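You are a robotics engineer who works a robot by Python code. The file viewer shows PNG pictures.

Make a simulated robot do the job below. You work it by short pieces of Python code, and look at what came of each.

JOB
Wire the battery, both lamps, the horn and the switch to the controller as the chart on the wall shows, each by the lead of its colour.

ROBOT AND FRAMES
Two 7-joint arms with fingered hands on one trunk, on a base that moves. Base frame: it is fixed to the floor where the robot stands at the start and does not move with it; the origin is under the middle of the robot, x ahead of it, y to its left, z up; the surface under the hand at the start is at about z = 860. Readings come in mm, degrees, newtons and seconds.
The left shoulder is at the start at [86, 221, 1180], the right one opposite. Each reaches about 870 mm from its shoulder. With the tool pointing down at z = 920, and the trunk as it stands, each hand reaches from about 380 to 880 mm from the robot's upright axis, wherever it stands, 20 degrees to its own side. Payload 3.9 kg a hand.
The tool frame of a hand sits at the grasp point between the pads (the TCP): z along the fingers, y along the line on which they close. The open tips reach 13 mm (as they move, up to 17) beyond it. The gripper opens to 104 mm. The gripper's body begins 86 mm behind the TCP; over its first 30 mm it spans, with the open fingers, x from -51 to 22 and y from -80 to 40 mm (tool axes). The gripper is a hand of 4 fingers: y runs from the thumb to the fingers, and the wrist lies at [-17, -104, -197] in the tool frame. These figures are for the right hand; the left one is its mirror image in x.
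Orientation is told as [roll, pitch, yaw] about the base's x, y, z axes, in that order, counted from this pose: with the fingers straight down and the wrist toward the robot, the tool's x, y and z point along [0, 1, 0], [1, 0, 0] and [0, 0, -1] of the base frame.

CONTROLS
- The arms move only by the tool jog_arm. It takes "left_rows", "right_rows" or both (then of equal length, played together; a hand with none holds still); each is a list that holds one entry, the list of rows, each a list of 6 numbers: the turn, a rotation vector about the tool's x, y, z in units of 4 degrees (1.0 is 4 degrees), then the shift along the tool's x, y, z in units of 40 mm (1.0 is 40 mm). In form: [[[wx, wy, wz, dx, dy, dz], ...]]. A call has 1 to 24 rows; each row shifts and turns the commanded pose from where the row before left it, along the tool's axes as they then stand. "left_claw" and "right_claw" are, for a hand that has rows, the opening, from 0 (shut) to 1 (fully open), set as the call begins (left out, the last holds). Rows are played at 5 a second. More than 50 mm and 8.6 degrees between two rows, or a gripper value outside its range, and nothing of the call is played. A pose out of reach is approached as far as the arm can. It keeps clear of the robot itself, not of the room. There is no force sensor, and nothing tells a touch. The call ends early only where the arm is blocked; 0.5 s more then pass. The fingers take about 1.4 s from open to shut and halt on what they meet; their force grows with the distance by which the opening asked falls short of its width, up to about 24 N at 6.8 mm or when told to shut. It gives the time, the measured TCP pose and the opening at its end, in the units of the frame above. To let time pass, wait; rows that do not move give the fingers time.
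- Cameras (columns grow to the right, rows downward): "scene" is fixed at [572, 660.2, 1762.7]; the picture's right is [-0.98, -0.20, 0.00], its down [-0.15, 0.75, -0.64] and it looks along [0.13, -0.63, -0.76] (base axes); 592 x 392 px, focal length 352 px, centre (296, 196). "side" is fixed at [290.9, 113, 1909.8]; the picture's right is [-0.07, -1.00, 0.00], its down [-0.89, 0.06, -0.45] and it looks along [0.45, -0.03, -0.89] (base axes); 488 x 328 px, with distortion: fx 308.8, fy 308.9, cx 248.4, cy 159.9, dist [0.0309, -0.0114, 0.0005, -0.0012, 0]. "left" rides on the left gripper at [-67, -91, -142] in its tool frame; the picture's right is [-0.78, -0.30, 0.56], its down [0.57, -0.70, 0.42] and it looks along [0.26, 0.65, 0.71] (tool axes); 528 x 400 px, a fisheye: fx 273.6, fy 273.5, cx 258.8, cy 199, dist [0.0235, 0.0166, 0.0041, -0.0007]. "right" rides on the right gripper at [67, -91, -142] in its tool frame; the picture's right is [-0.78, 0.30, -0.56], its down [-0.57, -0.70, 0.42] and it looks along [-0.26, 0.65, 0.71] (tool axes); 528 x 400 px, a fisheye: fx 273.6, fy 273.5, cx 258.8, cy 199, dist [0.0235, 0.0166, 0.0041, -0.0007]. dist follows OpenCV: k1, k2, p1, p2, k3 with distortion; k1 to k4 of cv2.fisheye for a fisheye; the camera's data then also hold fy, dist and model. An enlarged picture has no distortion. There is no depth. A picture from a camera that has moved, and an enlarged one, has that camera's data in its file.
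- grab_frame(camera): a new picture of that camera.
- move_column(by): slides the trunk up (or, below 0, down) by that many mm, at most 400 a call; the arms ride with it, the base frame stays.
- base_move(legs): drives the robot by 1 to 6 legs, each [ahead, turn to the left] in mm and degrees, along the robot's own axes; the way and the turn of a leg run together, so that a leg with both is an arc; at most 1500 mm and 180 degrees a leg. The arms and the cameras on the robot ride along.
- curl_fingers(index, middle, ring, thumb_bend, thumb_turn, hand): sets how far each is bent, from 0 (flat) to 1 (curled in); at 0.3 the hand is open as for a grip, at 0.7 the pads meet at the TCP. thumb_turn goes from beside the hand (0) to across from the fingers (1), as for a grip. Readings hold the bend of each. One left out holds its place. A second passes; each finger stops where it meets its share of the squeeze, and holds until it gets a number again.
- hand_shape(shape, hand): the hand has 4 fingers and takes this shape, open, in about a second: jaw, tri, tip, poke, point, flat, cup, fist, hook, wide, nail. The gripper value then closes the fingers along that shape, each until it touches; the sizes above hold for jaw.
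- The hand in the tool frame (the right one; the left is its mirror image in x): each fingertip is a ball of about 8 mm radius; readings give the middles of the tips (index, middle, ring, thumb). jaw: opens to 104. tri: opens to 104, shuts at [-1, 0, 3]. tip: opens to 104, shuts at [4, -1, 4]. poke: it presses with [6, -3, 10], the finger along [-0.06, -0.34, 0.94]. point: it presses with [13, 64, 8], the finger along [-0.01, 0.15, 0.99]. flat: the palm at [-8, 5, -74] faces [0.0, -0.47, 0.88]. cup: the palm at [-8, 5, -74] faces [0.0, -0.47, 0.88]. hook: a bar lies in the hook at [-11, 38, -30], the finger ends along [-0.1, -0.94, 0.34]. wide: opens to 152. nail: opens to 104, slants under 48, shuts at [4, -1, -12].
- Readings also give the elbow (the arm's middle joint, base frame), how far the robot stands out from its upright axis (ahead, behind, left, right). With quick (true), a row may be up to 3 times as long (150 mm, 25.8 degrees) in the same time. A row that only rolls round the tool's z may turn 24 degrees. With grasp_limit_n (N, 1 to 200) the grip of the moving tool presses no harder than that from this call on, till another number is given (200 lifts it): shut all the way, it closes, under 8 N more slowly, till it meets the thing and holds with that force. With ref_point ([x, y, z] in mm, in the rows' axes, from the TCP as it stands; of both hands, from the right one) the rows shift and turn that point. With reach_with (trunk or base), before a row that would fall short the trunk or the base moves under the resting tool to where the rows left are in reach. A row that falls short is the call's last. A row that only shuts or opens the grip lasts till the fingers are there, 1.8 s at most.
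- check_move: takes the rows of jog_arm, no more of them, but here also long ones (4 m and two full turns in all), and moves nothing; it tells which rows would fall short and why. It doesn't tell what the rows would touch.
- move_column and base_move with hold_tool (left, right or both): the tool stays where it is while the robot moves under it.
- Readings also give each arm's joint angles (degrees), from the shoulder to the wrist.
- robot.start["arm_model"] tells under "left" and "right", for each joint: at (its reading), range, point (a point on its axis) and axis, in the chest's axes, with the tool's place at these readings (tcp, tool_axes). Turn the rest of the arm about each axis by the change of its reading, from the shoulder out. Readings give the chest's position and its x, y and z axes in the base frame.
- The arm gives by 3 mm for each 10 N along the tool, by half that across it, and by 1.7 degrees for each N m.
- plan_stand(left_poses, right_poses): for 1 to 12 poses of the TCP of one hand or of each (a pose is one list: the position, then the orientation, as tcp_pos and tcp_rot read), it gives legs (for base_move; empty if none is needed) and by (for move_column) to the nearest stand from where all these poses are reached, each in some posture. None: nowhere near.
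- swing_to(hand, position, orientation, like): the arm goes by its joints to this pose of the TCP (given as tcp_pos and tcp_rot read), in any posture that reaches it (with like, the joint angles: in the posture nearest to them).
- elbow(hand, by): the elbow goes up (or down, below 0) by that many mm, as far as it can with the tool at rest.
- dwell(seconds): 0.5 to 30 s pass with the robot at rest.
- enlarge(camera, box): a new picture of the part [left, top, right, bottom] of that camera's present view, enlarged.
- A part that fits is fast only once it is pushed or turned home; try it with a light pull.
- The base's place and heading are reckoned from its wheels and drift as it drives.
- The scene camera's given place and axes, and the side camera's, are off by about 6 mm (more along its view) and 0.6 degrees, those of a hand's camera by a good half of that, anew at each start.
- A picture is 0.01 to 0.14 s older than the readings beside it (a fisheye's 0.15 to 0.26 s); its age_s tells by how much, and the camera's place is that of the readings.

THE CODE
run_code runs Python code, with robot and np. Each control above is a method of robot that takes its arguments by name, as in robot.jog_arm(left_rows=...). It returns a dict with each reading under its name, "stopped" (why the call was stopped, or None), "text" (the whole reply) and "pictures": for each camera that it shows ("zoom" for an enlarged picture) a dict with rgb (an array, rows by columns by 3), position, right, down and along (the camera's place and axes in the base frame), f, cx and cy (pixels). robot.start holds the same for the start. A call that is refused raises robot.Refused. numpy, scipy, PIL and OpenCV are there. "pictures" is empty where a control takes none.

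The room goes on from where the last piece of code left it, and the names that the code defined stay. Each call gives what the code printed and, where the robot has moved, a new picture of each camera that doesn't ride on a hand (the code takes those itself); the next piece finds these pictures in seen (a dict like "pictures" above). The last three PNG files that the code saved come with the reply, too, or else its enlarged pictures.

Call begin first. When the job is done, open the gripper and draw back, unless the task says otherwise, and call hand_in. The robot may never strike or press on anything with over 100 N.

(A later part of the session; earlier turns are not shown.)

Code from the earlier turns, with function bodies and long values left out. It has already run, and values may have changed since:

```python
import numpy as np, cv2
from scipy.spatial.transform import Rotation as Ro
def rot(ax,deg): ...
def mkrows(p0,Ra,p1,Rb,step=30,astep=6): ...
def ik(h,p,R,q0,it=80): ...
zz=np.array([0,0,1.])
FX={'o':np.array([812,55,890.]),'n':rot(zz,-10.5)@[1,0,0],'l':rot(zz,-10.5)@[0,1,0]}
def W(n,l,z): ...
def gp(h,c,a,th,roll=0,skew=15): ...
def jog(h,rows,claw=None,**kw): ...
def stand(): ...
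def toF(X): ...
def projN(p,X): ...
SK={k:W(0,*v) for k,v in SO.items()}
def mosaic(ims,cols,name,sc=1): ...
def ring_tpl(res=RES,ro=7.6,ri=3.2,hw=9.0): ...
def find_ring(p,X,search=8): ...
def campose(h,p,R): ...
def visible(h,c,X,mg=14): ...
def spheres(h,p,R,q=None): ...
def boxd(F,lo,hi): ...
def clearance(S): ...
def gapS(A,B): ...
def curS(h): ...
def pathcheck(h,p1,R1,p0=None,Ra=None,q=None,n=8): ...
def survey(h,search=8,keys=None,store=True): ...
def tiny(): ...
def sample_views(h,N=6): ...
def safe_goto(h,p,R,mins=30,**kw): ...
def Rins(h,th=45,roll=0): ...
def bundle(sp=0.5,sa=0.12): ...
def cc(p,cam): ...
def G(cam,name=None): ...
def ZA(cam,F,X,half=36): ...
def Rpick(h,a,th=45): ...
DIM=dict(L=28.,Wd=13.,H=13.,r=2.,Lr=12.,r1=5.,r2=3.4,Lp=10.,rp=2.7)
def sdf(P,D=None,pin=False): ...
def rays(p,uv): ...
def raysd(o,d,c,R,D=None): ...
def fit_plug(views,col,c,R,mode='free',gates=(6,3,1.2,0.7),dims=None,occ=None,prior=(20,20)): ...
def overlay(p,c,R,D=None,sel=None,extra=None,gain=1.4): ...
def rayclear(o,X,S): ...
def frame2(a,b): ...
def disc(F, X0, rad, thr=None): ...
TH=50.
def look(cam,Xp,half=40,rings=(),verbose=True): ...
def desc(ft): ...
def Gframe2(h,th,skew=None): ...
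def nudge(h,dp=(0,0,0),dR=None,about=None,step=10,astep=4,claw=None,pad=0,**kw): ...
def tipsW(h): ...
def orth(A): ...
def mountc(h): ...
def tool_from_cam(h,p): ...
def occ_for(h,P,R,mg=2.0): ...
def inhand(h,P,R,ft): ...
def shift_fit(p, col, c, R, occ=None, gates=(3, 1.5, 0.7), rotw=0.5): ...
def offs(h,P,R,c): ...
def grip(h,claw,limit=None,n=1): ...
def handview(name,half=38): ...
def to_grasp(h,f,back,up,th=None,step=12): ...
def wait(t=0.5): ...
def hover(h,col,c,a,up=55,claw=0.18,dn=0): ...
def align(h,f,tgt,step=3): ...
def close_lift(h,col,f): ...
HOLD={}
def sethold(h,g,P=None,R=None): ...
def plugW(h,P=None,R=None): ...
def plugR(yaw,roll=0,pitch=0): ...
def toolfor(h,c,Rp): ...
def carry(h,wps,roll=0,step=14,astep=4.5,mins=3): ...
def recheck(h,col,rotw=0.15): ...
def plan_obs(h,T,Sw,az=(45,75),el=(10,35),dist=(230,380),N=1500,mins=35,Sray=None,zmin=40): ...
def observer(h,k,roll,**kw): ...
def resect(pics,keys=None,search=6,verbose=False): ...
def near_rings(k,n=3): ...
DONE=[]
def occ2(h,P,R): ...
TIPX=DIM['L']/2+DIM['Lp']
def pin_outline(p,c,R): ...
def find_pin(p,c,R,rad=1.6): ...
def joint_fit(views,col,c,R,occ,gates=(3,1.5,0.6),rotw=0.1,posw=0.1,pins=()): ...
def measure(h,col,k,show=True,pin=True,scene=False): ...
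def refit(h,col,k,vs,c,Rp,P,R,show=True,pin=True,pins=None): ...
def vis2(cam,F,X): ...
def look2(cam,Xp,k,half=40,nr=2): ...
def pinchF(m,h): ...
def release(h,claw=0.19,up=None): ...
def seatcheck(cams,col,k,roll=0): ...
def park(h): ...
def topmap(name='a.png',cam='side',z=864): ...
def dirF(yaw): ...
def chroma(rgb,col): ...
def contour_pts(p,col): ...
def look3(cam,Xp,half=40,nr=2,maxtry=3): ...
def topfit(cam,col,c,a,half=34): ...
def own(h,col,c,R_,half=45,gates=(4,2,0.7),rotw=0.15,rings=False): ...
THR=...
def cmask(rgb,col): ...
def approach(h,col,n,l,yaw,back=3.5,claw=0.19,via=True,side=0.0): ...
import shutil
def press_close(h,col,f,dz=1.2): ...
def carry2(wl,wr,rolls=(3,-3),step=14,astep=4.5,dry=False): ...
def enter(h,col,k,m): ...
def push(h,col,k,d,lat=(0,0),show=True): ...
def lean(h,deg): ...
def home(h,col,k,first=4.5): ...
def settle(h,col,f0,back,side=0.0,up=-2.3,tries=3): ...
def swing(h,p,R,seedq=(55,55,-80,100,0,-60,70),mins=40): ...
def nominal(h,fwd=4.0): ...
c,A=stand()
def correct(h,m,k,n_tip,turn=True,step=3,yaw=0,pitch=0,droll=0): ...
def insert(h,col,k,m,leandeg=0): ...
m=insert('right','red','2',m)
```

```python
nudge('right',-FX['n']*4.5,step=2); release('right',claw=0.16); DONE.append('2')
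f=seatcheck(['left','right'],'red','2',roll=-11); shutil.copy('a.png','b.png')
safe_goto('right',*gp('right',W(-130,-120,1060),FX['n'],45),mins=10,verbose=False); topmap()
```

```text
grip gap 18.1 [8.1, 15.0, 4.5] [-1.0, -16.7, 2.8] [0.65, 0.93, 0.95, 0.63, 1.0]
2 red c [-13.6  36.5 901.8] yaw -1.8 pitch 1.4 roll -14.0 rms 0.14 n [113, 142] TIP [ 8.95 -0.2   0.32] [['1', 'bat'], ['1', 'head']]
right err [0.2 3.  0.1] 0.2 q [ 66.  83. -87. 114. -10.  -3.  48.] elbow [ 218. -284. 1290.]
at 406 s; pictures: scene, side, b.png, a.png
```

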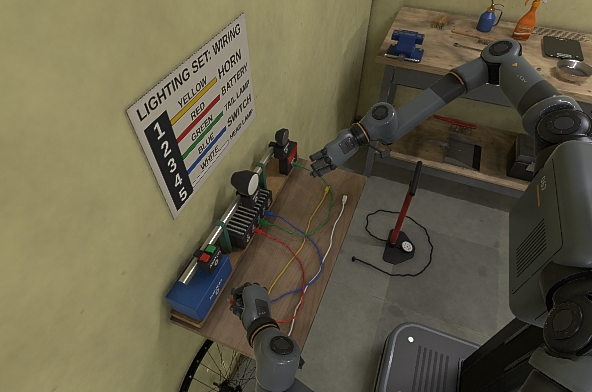

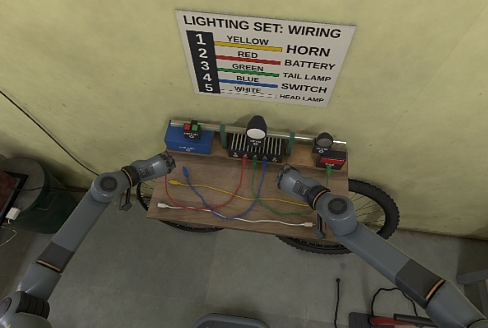

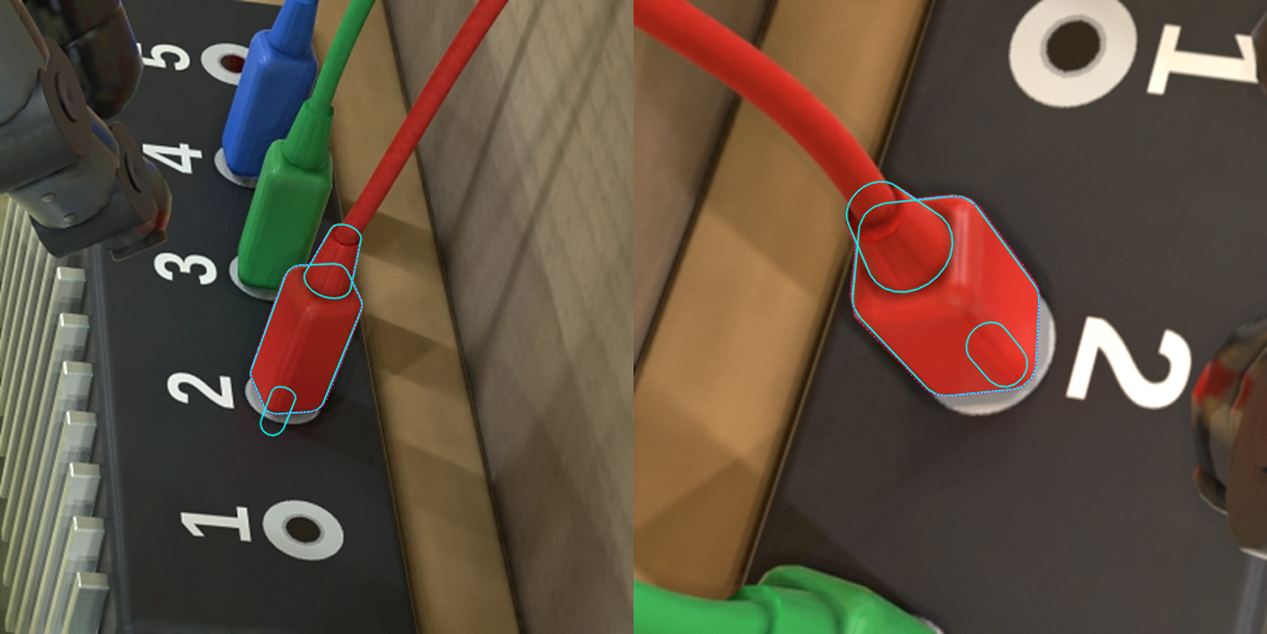

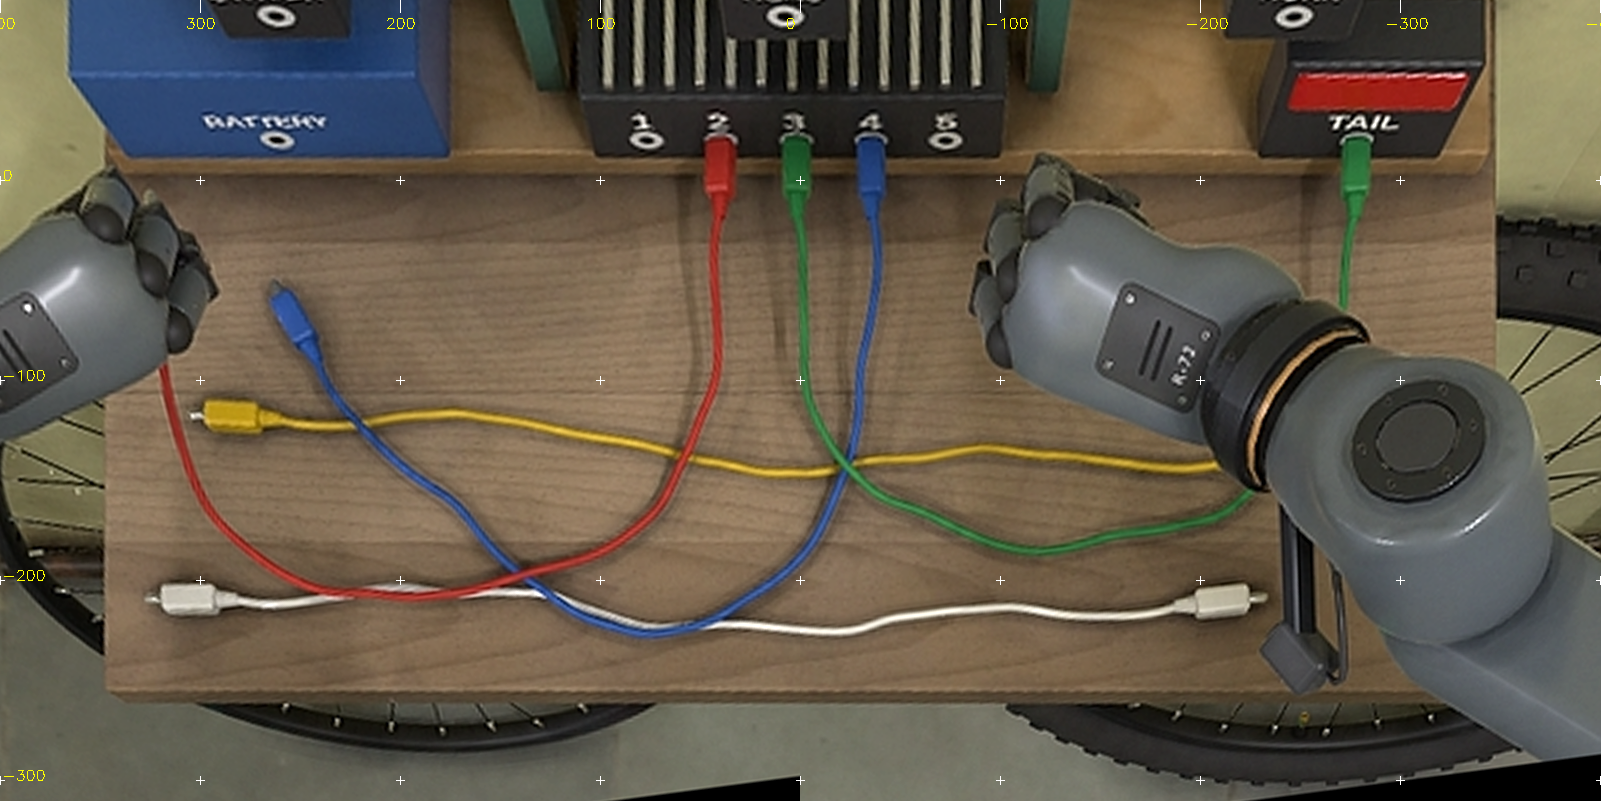

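```python
carry('left',[(-120,400,1000,22)],roll=3)
fs_=topfit('side','blue',W(-68,254,866),dirF(27)); s=toF(fs_['c']); a=fs_['R'][:,0]; yaw=np.degrees(np.arctan2(a@FX['l'],a@FX['n']))
safe_goto('right',*gp('right',W(-110,190,1000),dirF(20),TH),mins=20)
fr=approach('right','blue',s[0],s[1],yaw,back=4.0,claw=0.19,via=False)
```

```text
carried [-120.   400.7 1000.3] q [  7.  78. -26.  95. -66.   6.  91.] gap 6.1
side c [-71.3 252.2 866. ] yaw 29.9 pitch 0.0 roll 0.0 rms 0.14 n [32] ['1', 'bat', 'sw']
right err [-1.9 -3.3 -1.7] 0.25 q [ 71.  32. -89.  79. -18.  -2.  46.] elbow [ 386. -122. 1199.]
right err [1.  0.7 2.7] 0.16 q [ 65.   2. -81.  31. -13.  26.  26.] elbow [ 387.   17. 1137.]
right c [-70.1 253.6 866. ] yaw 28.6 pitch 0.0 roll 0.0 rms 0.08 n [155] ['bat', 'sw']
c [-70.4 253.8 865.8] yaw 28.6 pitch -4.9 roll -0.2 rms 0.24 n [71] in hand (fwd,left,up) [ 5.1 -0.3 -7.9] yaw -0.0 pitch -4.4 roll -0.3 ['bat']
c [-70.6 253.9 865.6] yaw 28.6 pitch -4.4 roll -0.2 rms 0.23 n [72] in hand (fwd,left,up) [ 4.1  0.6 -3.4] yaw 0.0 pitch -4.1 roll 0.1 ['bat']
c [-71.  254.2 865.7] yaw 32.2 pitch -6.1 roll 0.3 rms 0.30 n [81] in hand (fwd,left,up) [ 3.1  0.2 -4. ] yaw 3.7 pitch -5.9 roll 0.6 ['bat']
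[8.1, 16.6, 3.9] [-0.8, -17.9, 3.3] 20.6
at 417 s; pictures: scene, side, a.png
```

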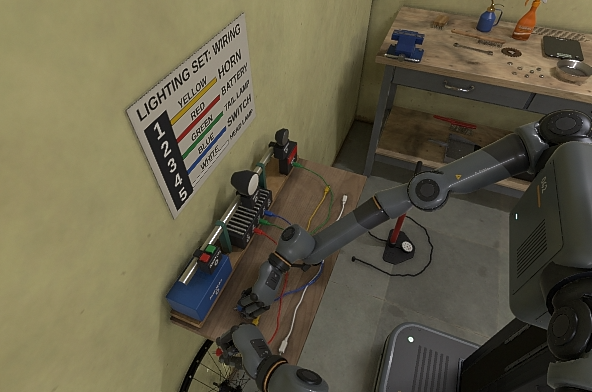

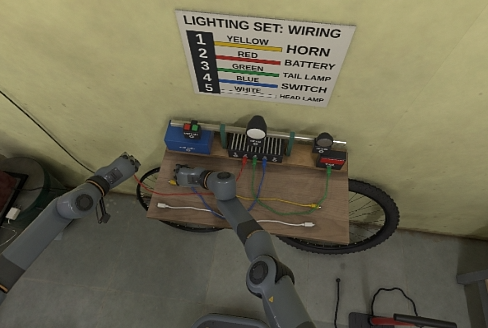

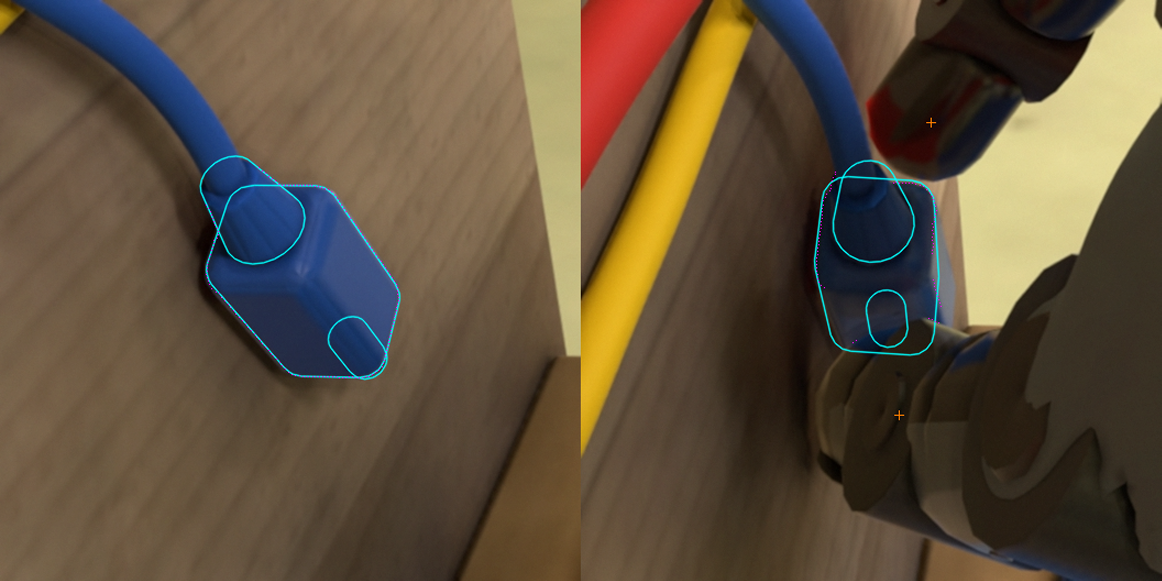

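```python
fr['R']=plugR(28.6); fr['c']=W(-70.2,253.7,866)
gr=close_lift('right','blue',fr); nominal('right')
```

```text
grip gap 7.2 [8.2, 11.3, 3.7] [-0.6, -10.7, 3.1] [0.66, 0.98, 1.0, 0.68, 1.0]
c [-79.1 259.8 871. ] yaw 30.3 pitch -10.3 roll 1.7 rms 0.35 n [75] in hand (fwd,left,up) [ 0.1  7.9 -3.5] yaw 1.8 pitch -9.9 roll 1.8 
grip gap 6.6 [8.2, 11.3, 3.7] [-1.2, -10.6, 3.1] [0.66, 0.98, 1.0, 0.68, 1.0]
grip gap 6.4 [7.6, 10.4, 4.7] [-1.2, -10.6, 3.1] [0.67, 1.0, 1.0, 0.68, 1.0]
c [-77.7 259.  871.3] yaw 26.7 pitch -8.5 roll -6.9 rms 0.28 n [77] in hand (fwd,left,up) [-0.8  8.3 -3.9] yaw -1.9 pitch -8.2 roll -6.8
at 423 s; pictures: scene, side, a.png
```

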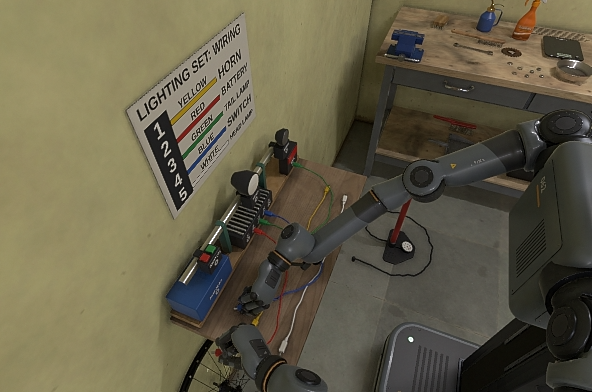

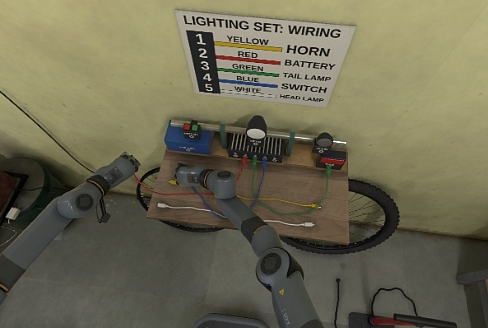

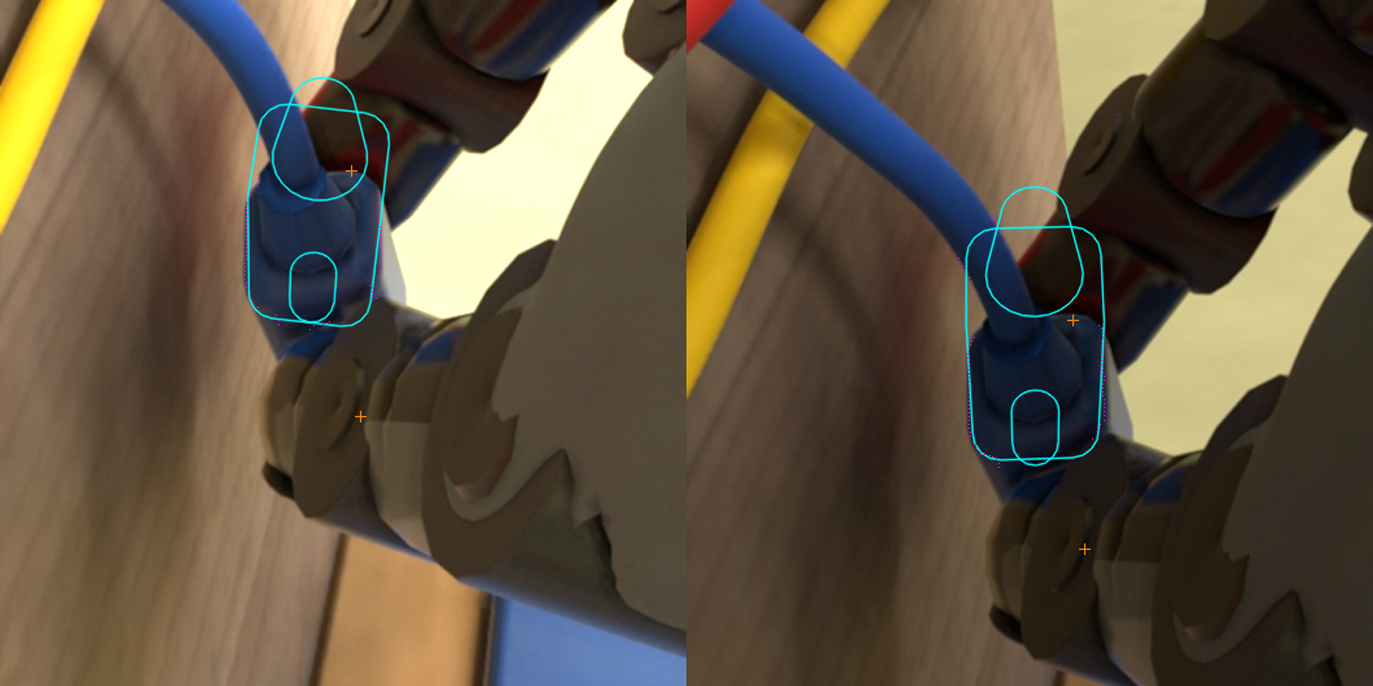

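```python
carry('right',[(-75,245,915,25),(-80,170,975,10),(-68,70,990,0)],roll=-4)
carry('left',[(-100,310,975,8),(-58,250,915,0)],roll=4); wait()
m=measure('left','red','bat',pin=False)
```

```text
carried [-68.6  69.8 990. ] q [ 44.  32. -60.  94.   6. -32.   1.] gap 7.7
carried [-59.1 249.2 916.3] q [ 22.  46. -30.  74. -64.  25.  58.] gap 4.5
c [-57.8 247.6 916.5] yaw -2.9 pitch 5.1 roll 5.6 rms 0.14 n [81, 52] 
    in hand (fwd,left,up) [ 5.  -0.6 -1.4] yaw -7.8 pitch 6.2 roll 7.2 
    TIP-socket (n,l,z) [-35.25  -3.6   16.33] rings [['1'], ['bat', 'sw']]
at 432 s; pictures: scene, side, a.png
```

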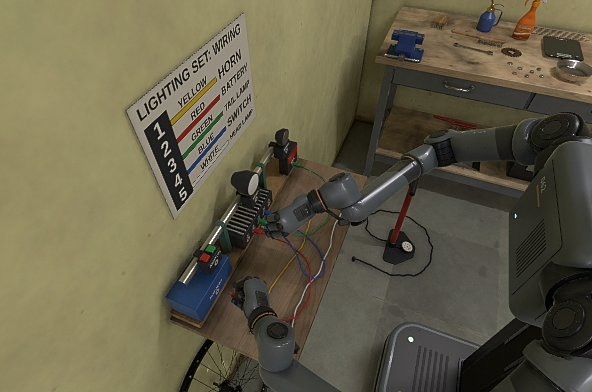

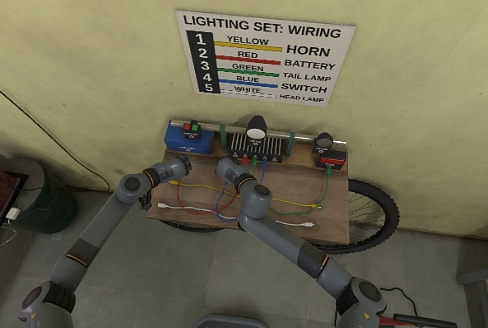

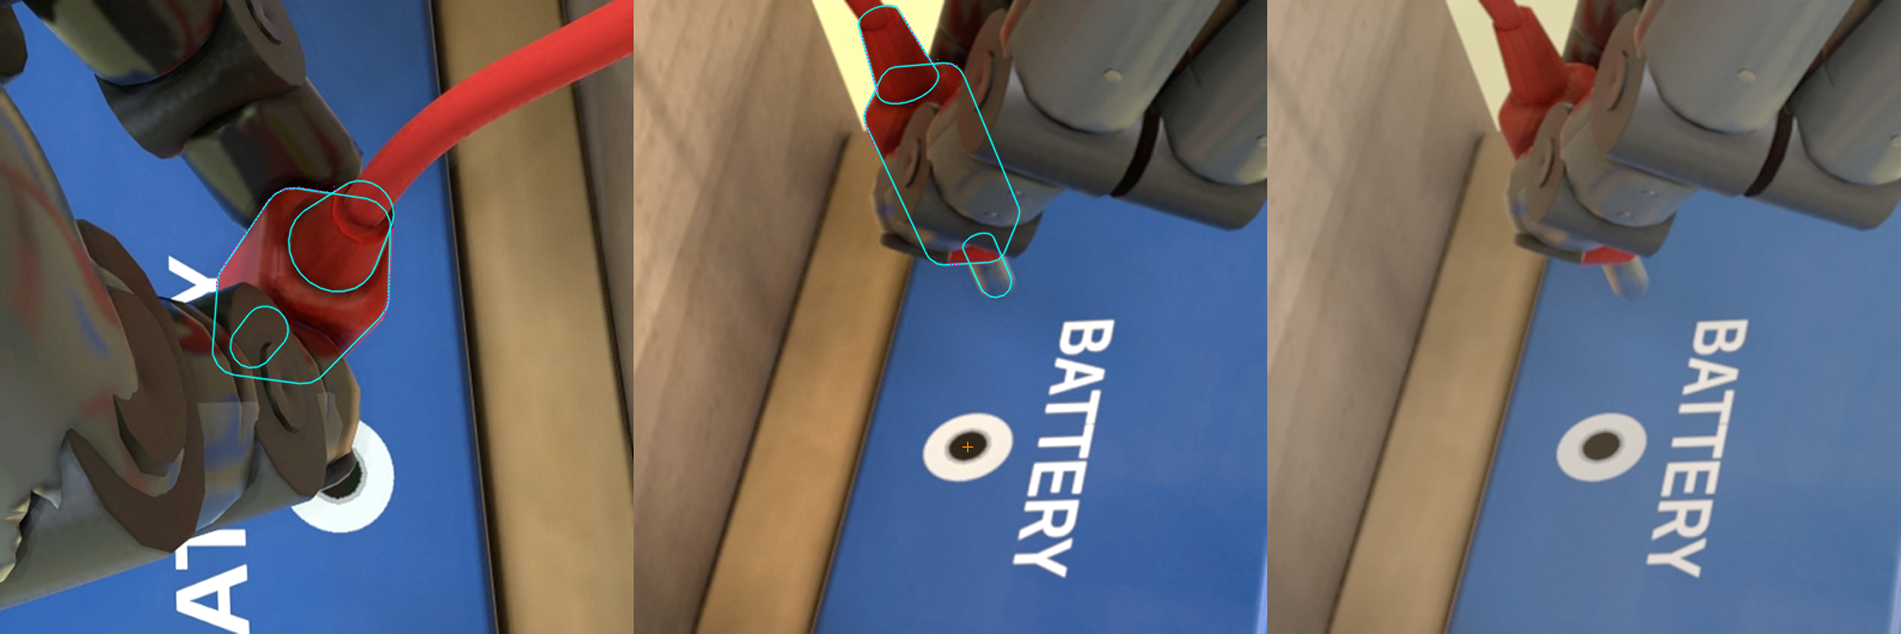

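```python
correct('left',m,'bat',-18,step=4,yaw=0,pitch=3); wait()
m=measure('left','red','bat',pin=False,show=False)
correct('left',m,'bat',-7,step=3,yaw=0,pitch=3); wait()
m=measure('left','red','bat',pin=False); shutil.copy('a.png','b.png')
if abs(m['tip'][1])<2 and abs(m['tip'][2])<2 and m['rms']<0.22: m=insert('left','red','bat',m,leandeg=4)
```

```text
c [-40.9 250.  900.5] yaw -1.1 pitch 2.1 roll 6.1 rms 0.15 n [80, 57] 
    in hand (fwd,left,up) [ 4.1 -0.4 -1.3] yaw -8.5 pitch 5.4 roll 7.6 
    TIP-socket (n,l,z) [-18.26  -0.47  -0.94] rings [['1'], ['bat', 'sw']]
c [-29.2 250.4 901.1] yaw 1.0 pitch 4.1 roll 6.5 rms 0.12 n [81, 55] 
    in hand (fwd,left,up) [ 4.2 -0.5 -1.4] yaw -7.4 pitch 6.5 roll 7.9 
    TIP-socket (n,l,z) [-6.62  0.74  0.51] rings [['1', 'head'], ['bat', 'sw']]
c [-21.1 249.  901.7] yaw 1.1 pitch 1.8 roll 7.3 rms 0.13 n [85, 54] 
    in hand (fwd,left,up) [ 3.3 -0.3 -1. ] yaw -7.3 pitch 4.2 roll 8.8 
    TIP-socket (n,l,z) [ 1.5  -0.61  0.14] rings [['1', 'head'], ['1', 'sw']]
pinch [-24.38 248.89 902.81]
c [-18.4 249.2 901.8] yaw 0.6 pitch 0.8 roll 6.9 rms 0.14 n [87, 49] 
    in hand (fwd,left,up) [ 2.9 -0.2 -1.6] yaw -7.9 pitch -0.9 roll 8.5 
    TIP-socket (n,l,z) [ 4.27 -0.59 -0.12] rings [['1', 'head'], ['1', 'sw']]
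6 pinch [-21.3  248.99 903.27] [-8.2, 9.8, 4.2] [3.2, -10.6, 3.2]
c [-13.6 249.3 901.8] yaw 0.7 pitch 0.8 roll 6.5 rms 0.14 n [89, 50] 
    in hand (fwd,left,up) [ 2.9 -0.3 -1.7] yaw -7.8 pitch -0.8 roll 8.0 
    TIP-socket (n,l,z) [ 9.04 -0.49 -0.06] rings [['1', 'head'], ['1', 'sw']]
4.5 pinch [-16.62 249.18 903.47] [-8.2, 9.8, 4.2] [2.8, -10.1, 2.5]
c [-13.5 249.6 901.9] yaw 0.5 pitch -0.5 roll 6.4 rms 0.16 n [91, 52] 
    in hand (fwd,left,up) [ 2.3  0.2 -1.7] yaw -7.8 pitch -2.0 roll 7.9 
    TIP-socket (n,l,z) [ 9.16 -0.29 -0.48] rings [['1', 'head'], ['1', 'sw']]
2.5 pinch [-15.84 249.11 903.53] [-8.2, 9.8, 4.2] [2.8, -10.1, 2.5]
c [-14.  249.1 901.5] yaw 0.8 pitch 1.4 roll 5.8 rms 0.14 n [85, 45] 
    in hand (fwd,left,up) [ 3.6 -0.9 -1.6] yaw -7.8 pitch -0.5 roll 7.3 
    TIP-socket (n,l,z) [ 8.66 -0.7  -0.18] rings [['1', 'head'], ['1', 'sw']]
-10 pinch [-17.7  249.41 902.94] [-8.0, 11.3, 4.1] [2.8, -10.1, 2.5]
c [-13.7 248.8 901.7] yaw 1.5 pitch 1.1 roll 5.3 rms 0.13 n [85, 53] 
    in hand (fwd,left,up) [ 1.7 -0.1 -1.4] yaw -6.9 pitch -0.5 roll 6.9 
    TIP-socket (n,l,z) [ 8.91 -0.72 -0.09] rings [['1', 'head'], ['1', 'sw']]
8 pinch [-15.47 248.7  903.04] [-8.0, 11.3, 4.1] [1.7, -10.3, 1.7]
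at 450 s; pictures: scene, side, b.png, a.png
```

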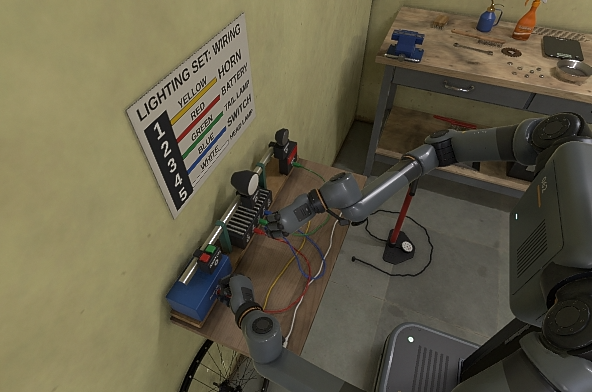

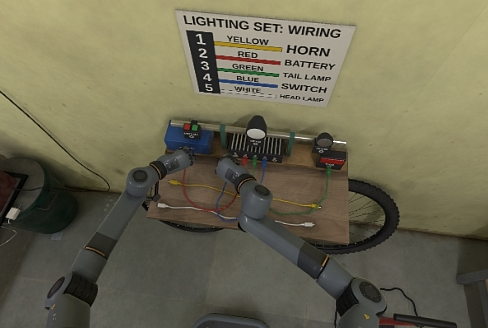

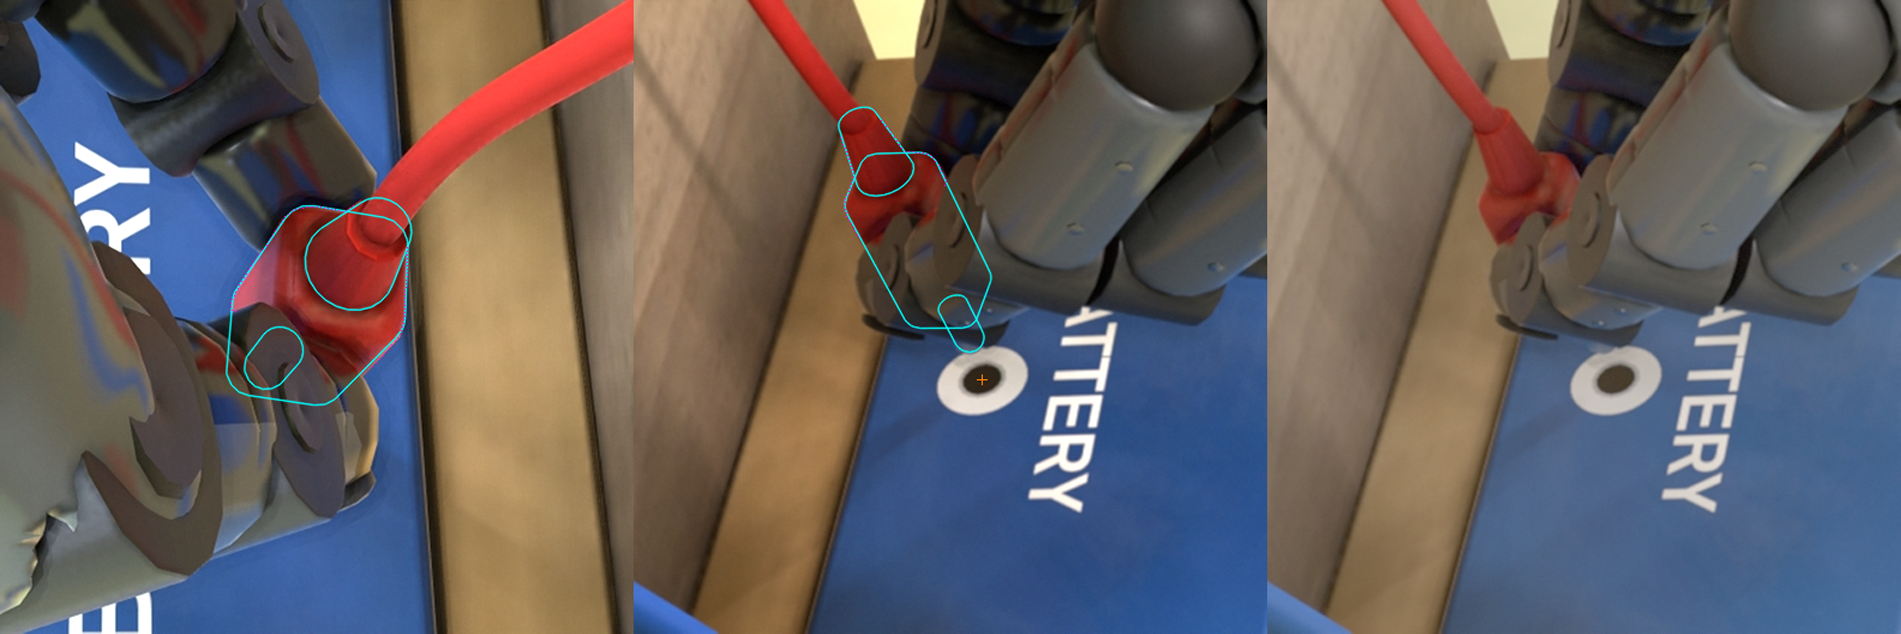

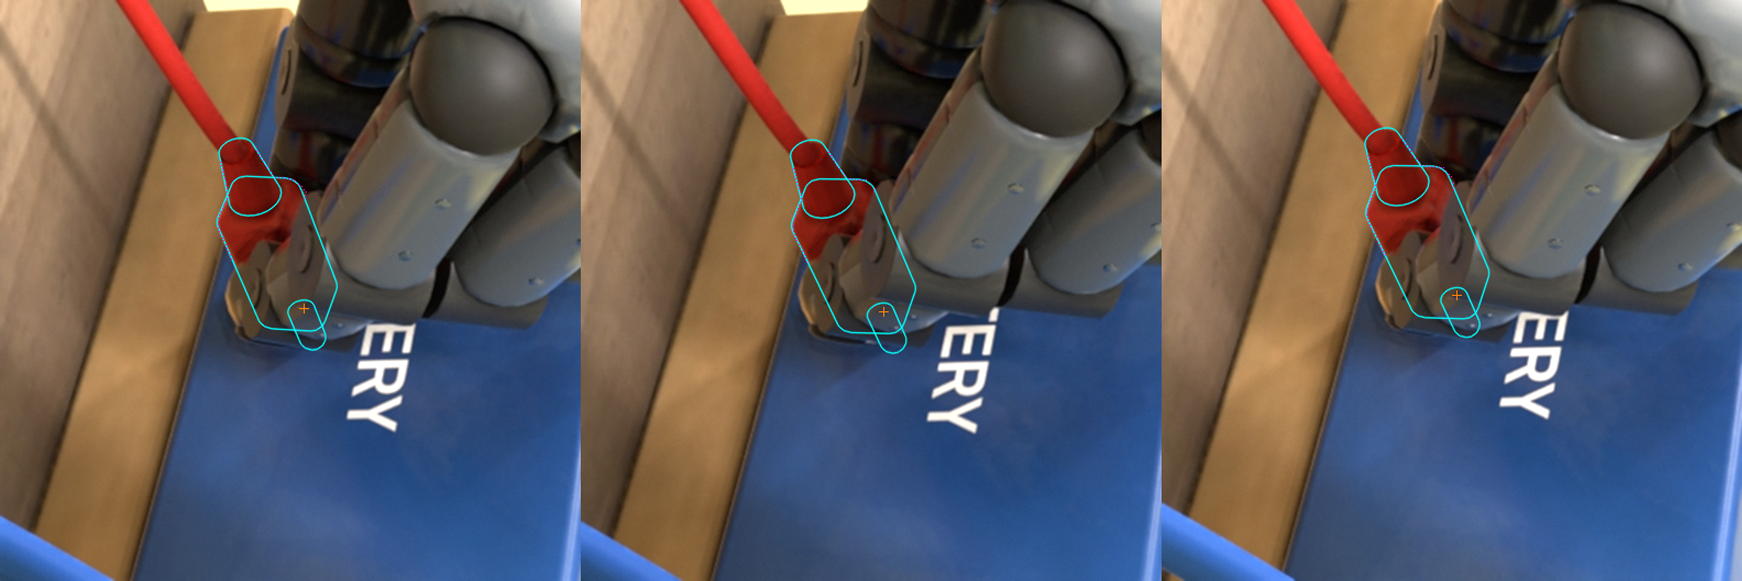

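```python
nudge('left',-FX['n']*4.5,step=2); release('left',claw=0.19); DONE.append('bat')
f=seatcheck(['left','right'],'red','bat',roll=6); shutil.copy('a.png','b.png')
safe_goto('left',*gp('left',W(-90,440,1060),dirF(-5),TH),mins=10,verbose=False)
carry('right',[(-65,150,1005,0),(-56,220,1008,0)],roll=-4); wait()
m=measure('right','blue','sw',pin=False)
```

```text
grip gap 19.5 [-8.6, 16.9, 4.4] [0.1, -19.2, 2.6] [0.63, 0.93, 0.95, 0.62, 1.0]
bat red c [-13.7 249.1 902.1] yaw 3.0 pitch 1.5 roll 8.0 rms 0.11 n [142, 121] TIP [8.9  0.25 0.47] [['1'], ['1', 'sw']]
carried [ -56.3  221.  1008.2] q [ 55.   6. -61.  69.   1. -36.   4.] gap 5.8
c [ -60.2  222.1 1005.8] yaw 3.8 pitch -1.3 roll -2.2 rms 0.24 n [78, 36] 
    in hand (fwd,left,up) [ 0.9  1.4 -3.3] yaw 8.2 pitch -1.3 roll -2.2 
    TIP-socket (n,l,z) [-37.58   3.58   0.18] rings [[], ['1', 'sw']]
at 461 s; pictures: scene, side, b.png, a.png
```

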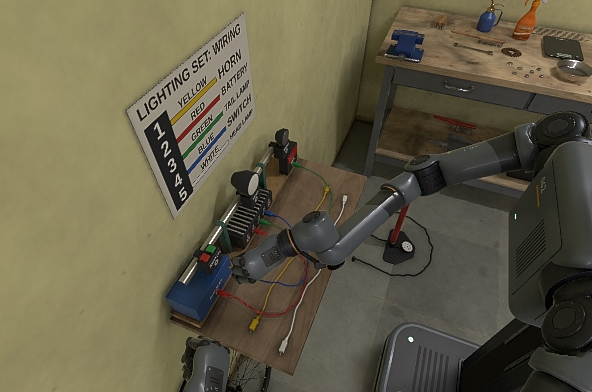

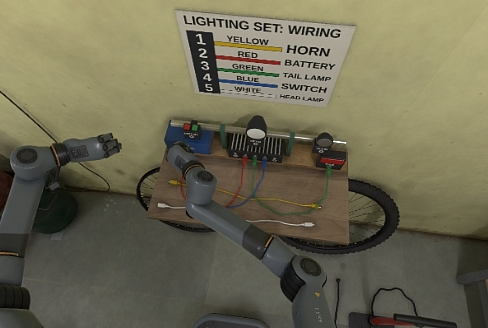

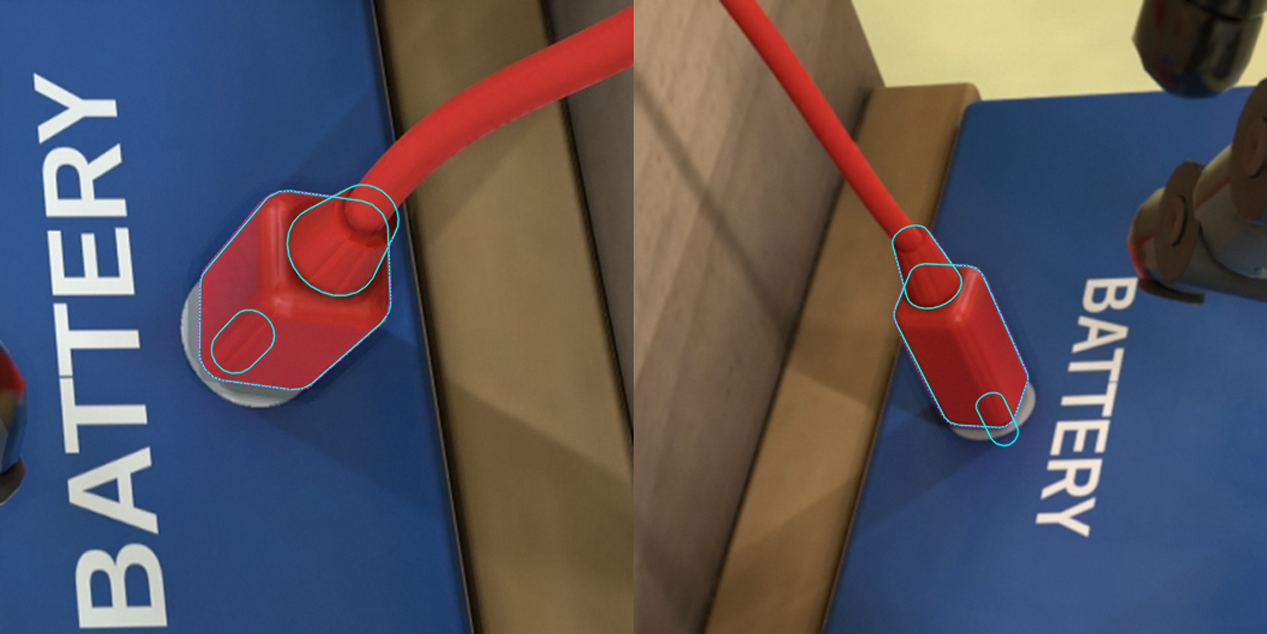

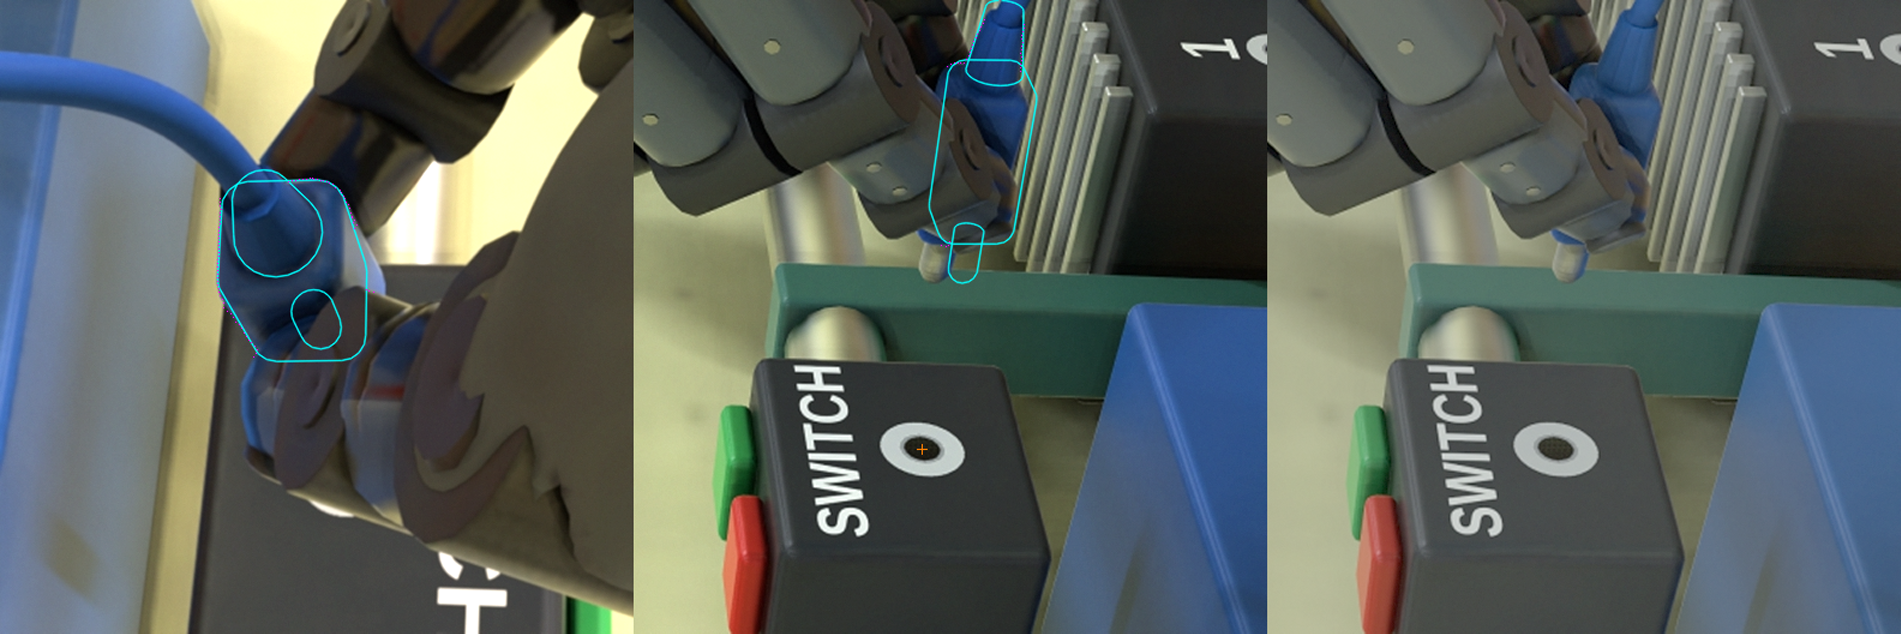

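```python
import inspect
print(THR,DIM,TIPX,HOLD)
m=measure('right','blue','sw',pin=True)
```

```text
{'right': {'blue': (0.04, 0.13), 'red': (0.15, 0.26), 'green': (0.03, 0.1), 'yellow': (0.2, 0.26)}, 'left': {'blue': (0.08, 0.2), 'red': (0.12, 0.22), 'green': (0.06, 0.19), 'yellow': (0.22, 0.27)}} {'L': 26.8, 'Wd': 12.5, 'H': 12.5, 'r': 2.7, 'Lr': 10.0, 'r1': 4.4, 'r2': 2.85, 'Lp': 9.2, 'rp': 2.4} 22.6 {'right': (array([ 3.15, -1.18,  7.83]), array([[-0.61,  0.35, -0.71],
       [ 0.21,  0.93,  0.29],
       [ 0.77,  0.03, -0.64]])), 'left': (array([-4.32, -0.84,  5.71]), array([[ 0.59,  0.42,  0.69],
       [ 0.25, -0.91,  0.34],
       [ 0.77, -0.02, -0.64]]))}
pin score 0.50
c [ -60.4  221.2 1005.7] yaw -0.9 pitch -2.1 roll -3.8 rms 0.29 n [86, 33] 
    in hand (fwd,left,up) [ 0.7  0.5 -3.4] yaw 3.5 pitch -2.1 roll -3.8 
    TIP-socket (n,l,z) [-37.76   0.85  -0.23] rings [[], ['1', 'sw']]
at 461 s; pictures: a.png
```

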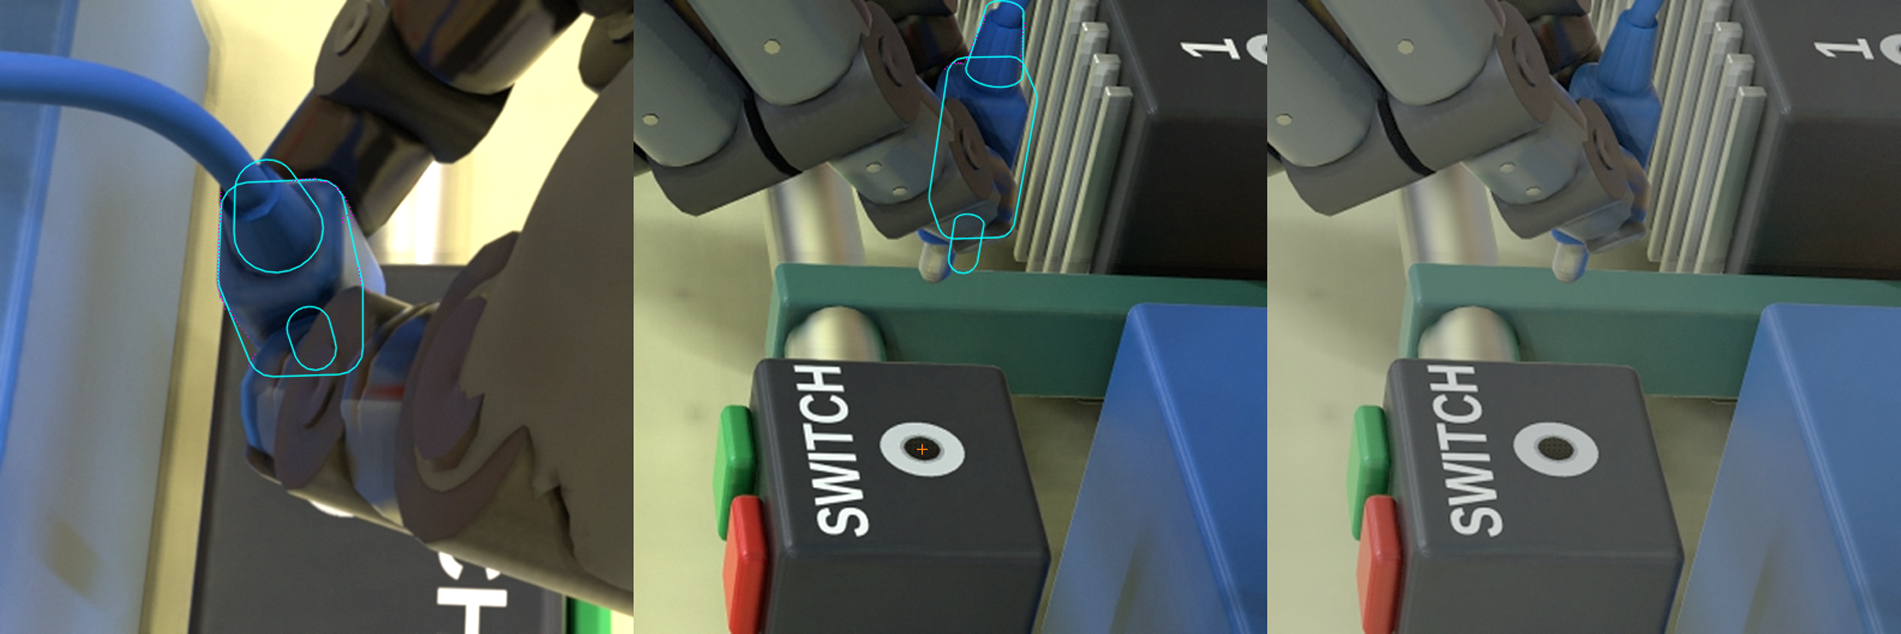

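```python
print(m['vs'][1]['rgb'].shape)
m=refit('right','blue','sw',m['vs'],m['c']+zz*2,plugR(0,-4,6),m['P'],m['Rt'],pins=[(m['vs'][1],(250.5,221),TIPX-DIM['rp'])])
```

```text
(528, 528, 3)
c [ -59.3  221.2 1007.9] yaw 1.4 pitch 5.1 roll -23.8 rms 0.24 n [54, 52] 
    in hand (fwd,left,up) [ 1.8  0.6 -1.2] yaw 5.8 pitch 5.1 roll -23.8 
    TIP-socket (n,l,z) [-36.73   1.76   4.78] rings [[], ['1', 'sw']]
at 461 s; pictures: a.png
```

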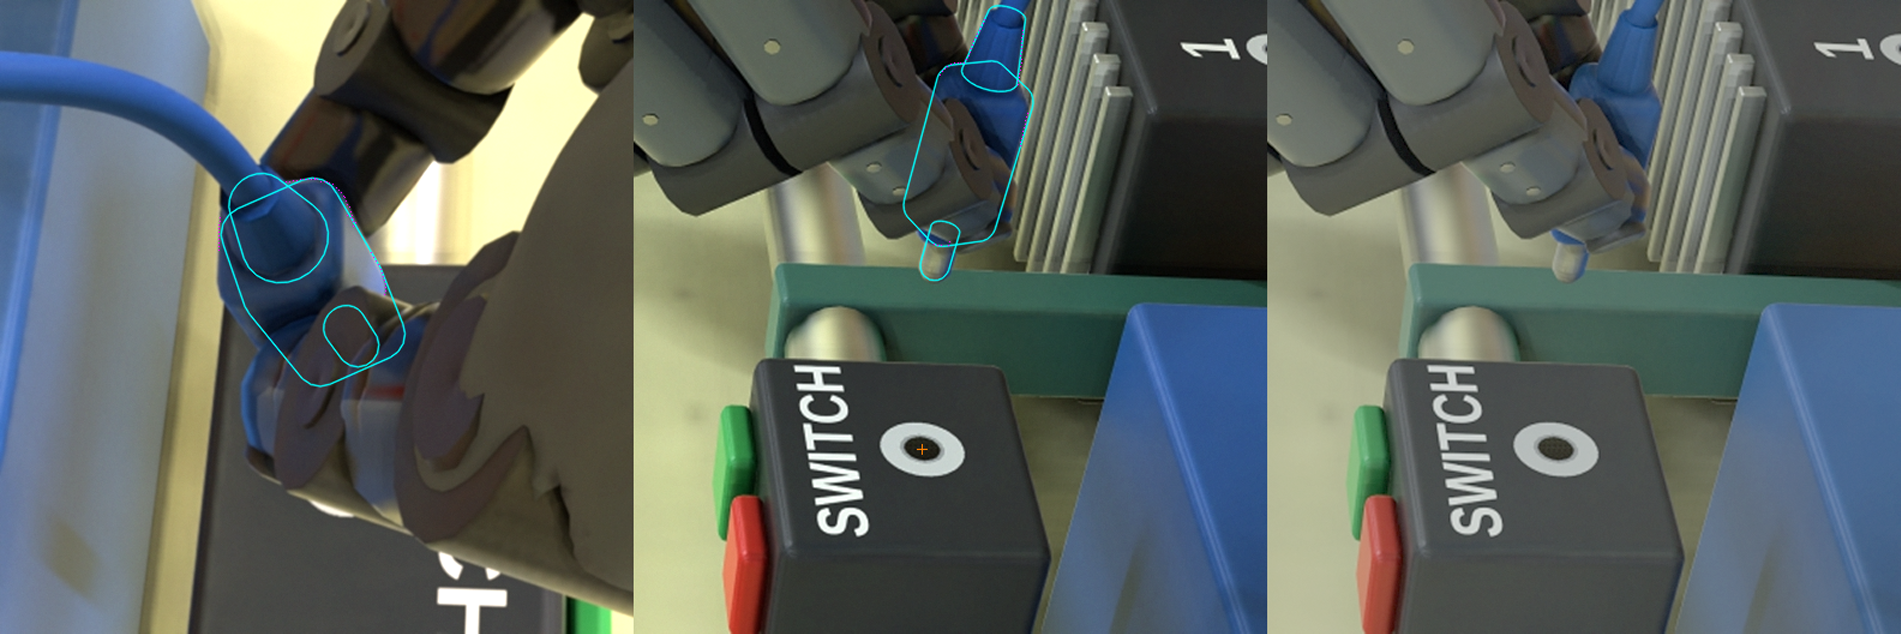

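```python
def multifit(h,col,k,m,pins=(),inits=None,gates=(1.5,0.7)):
    vs=m['vs']; P,R=m['P'],m['Rt']; occ=occ2(h,P,R); res=[]
    for c,Rp in inits:
        f=joint_fit(vs,col,c,Rp,occ,gates=gates,pins=pins,rotw=0.15); res.append(f); print(desc(f))
    f=max(res,key=lambda f:sum(f['n'])*(1-f['rms']))
    f.update(P=P,Rt=R,vs=vs); f['tip']=toF(f['c']+TIPX*f['R'][:,0])-toF(SK[k])
    print('BEST',desc(f),'\n   ',inhand(h,P,R,f),'\n    TIP-socket (n,l,z)',f['tip'].round(2))
    f['ims']=[overlay(v,f['c'],f['R'],sel=s,extra=[SK[k]] if i else None,gain=1.6) for i,(v,s) in enumerate(zip(vs,f['sel']))]
    mosaic(f['ims']+[np.clip((vs[0]['rgb']/255.)**0.65*290,0,255).astype('uint8')],3,'a.png',1.2)
    return f
inits=[(W(-59.3,221.2,1007.9)+FX['l']*dl,plugR(y,r,5)) for y in (-4,0) for r in (-4,4) for dl in (0,)]
m=multifit('right','blue','sw',m,[(m['vs'][1],(250.5,221),TIPX-DIM['rp'])],inits)
```

```text
c [ -59.2  221.2 1007.9] yaw 1.0 pitch 5.0 roll -22.8 rms 0.26 n [55, 54]
c [ -58.3  220.  1007.6] yaw 0.6 pitch 4.9 roll -3.6 rms 0.29 n [41, 57]
c [ -58.3  220.  1007.6] yaw 0.6 pitch 4.9 roll -3.8 rms 0.24 n [40, 57]
c [ -58.3  220.  1007.6] yaw 0.6 pitch 4.9 roll -3.3 rms 0.24 n [40, 57]
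BEST c [ -59.2  221.2 1007.9] yaw 1.0 pitch 5.0 roll -22.8 rms 0.26 n [55, 54] 
    in hand (fwd,left,up) [ 1.9  0.6 -1.2] yaw 5.4 pitch 4.9 roll -22.8 
    TIP-socket (n,l,z) [-36.64   1.59   4.73]
at 461 s; pictures: a.png
```

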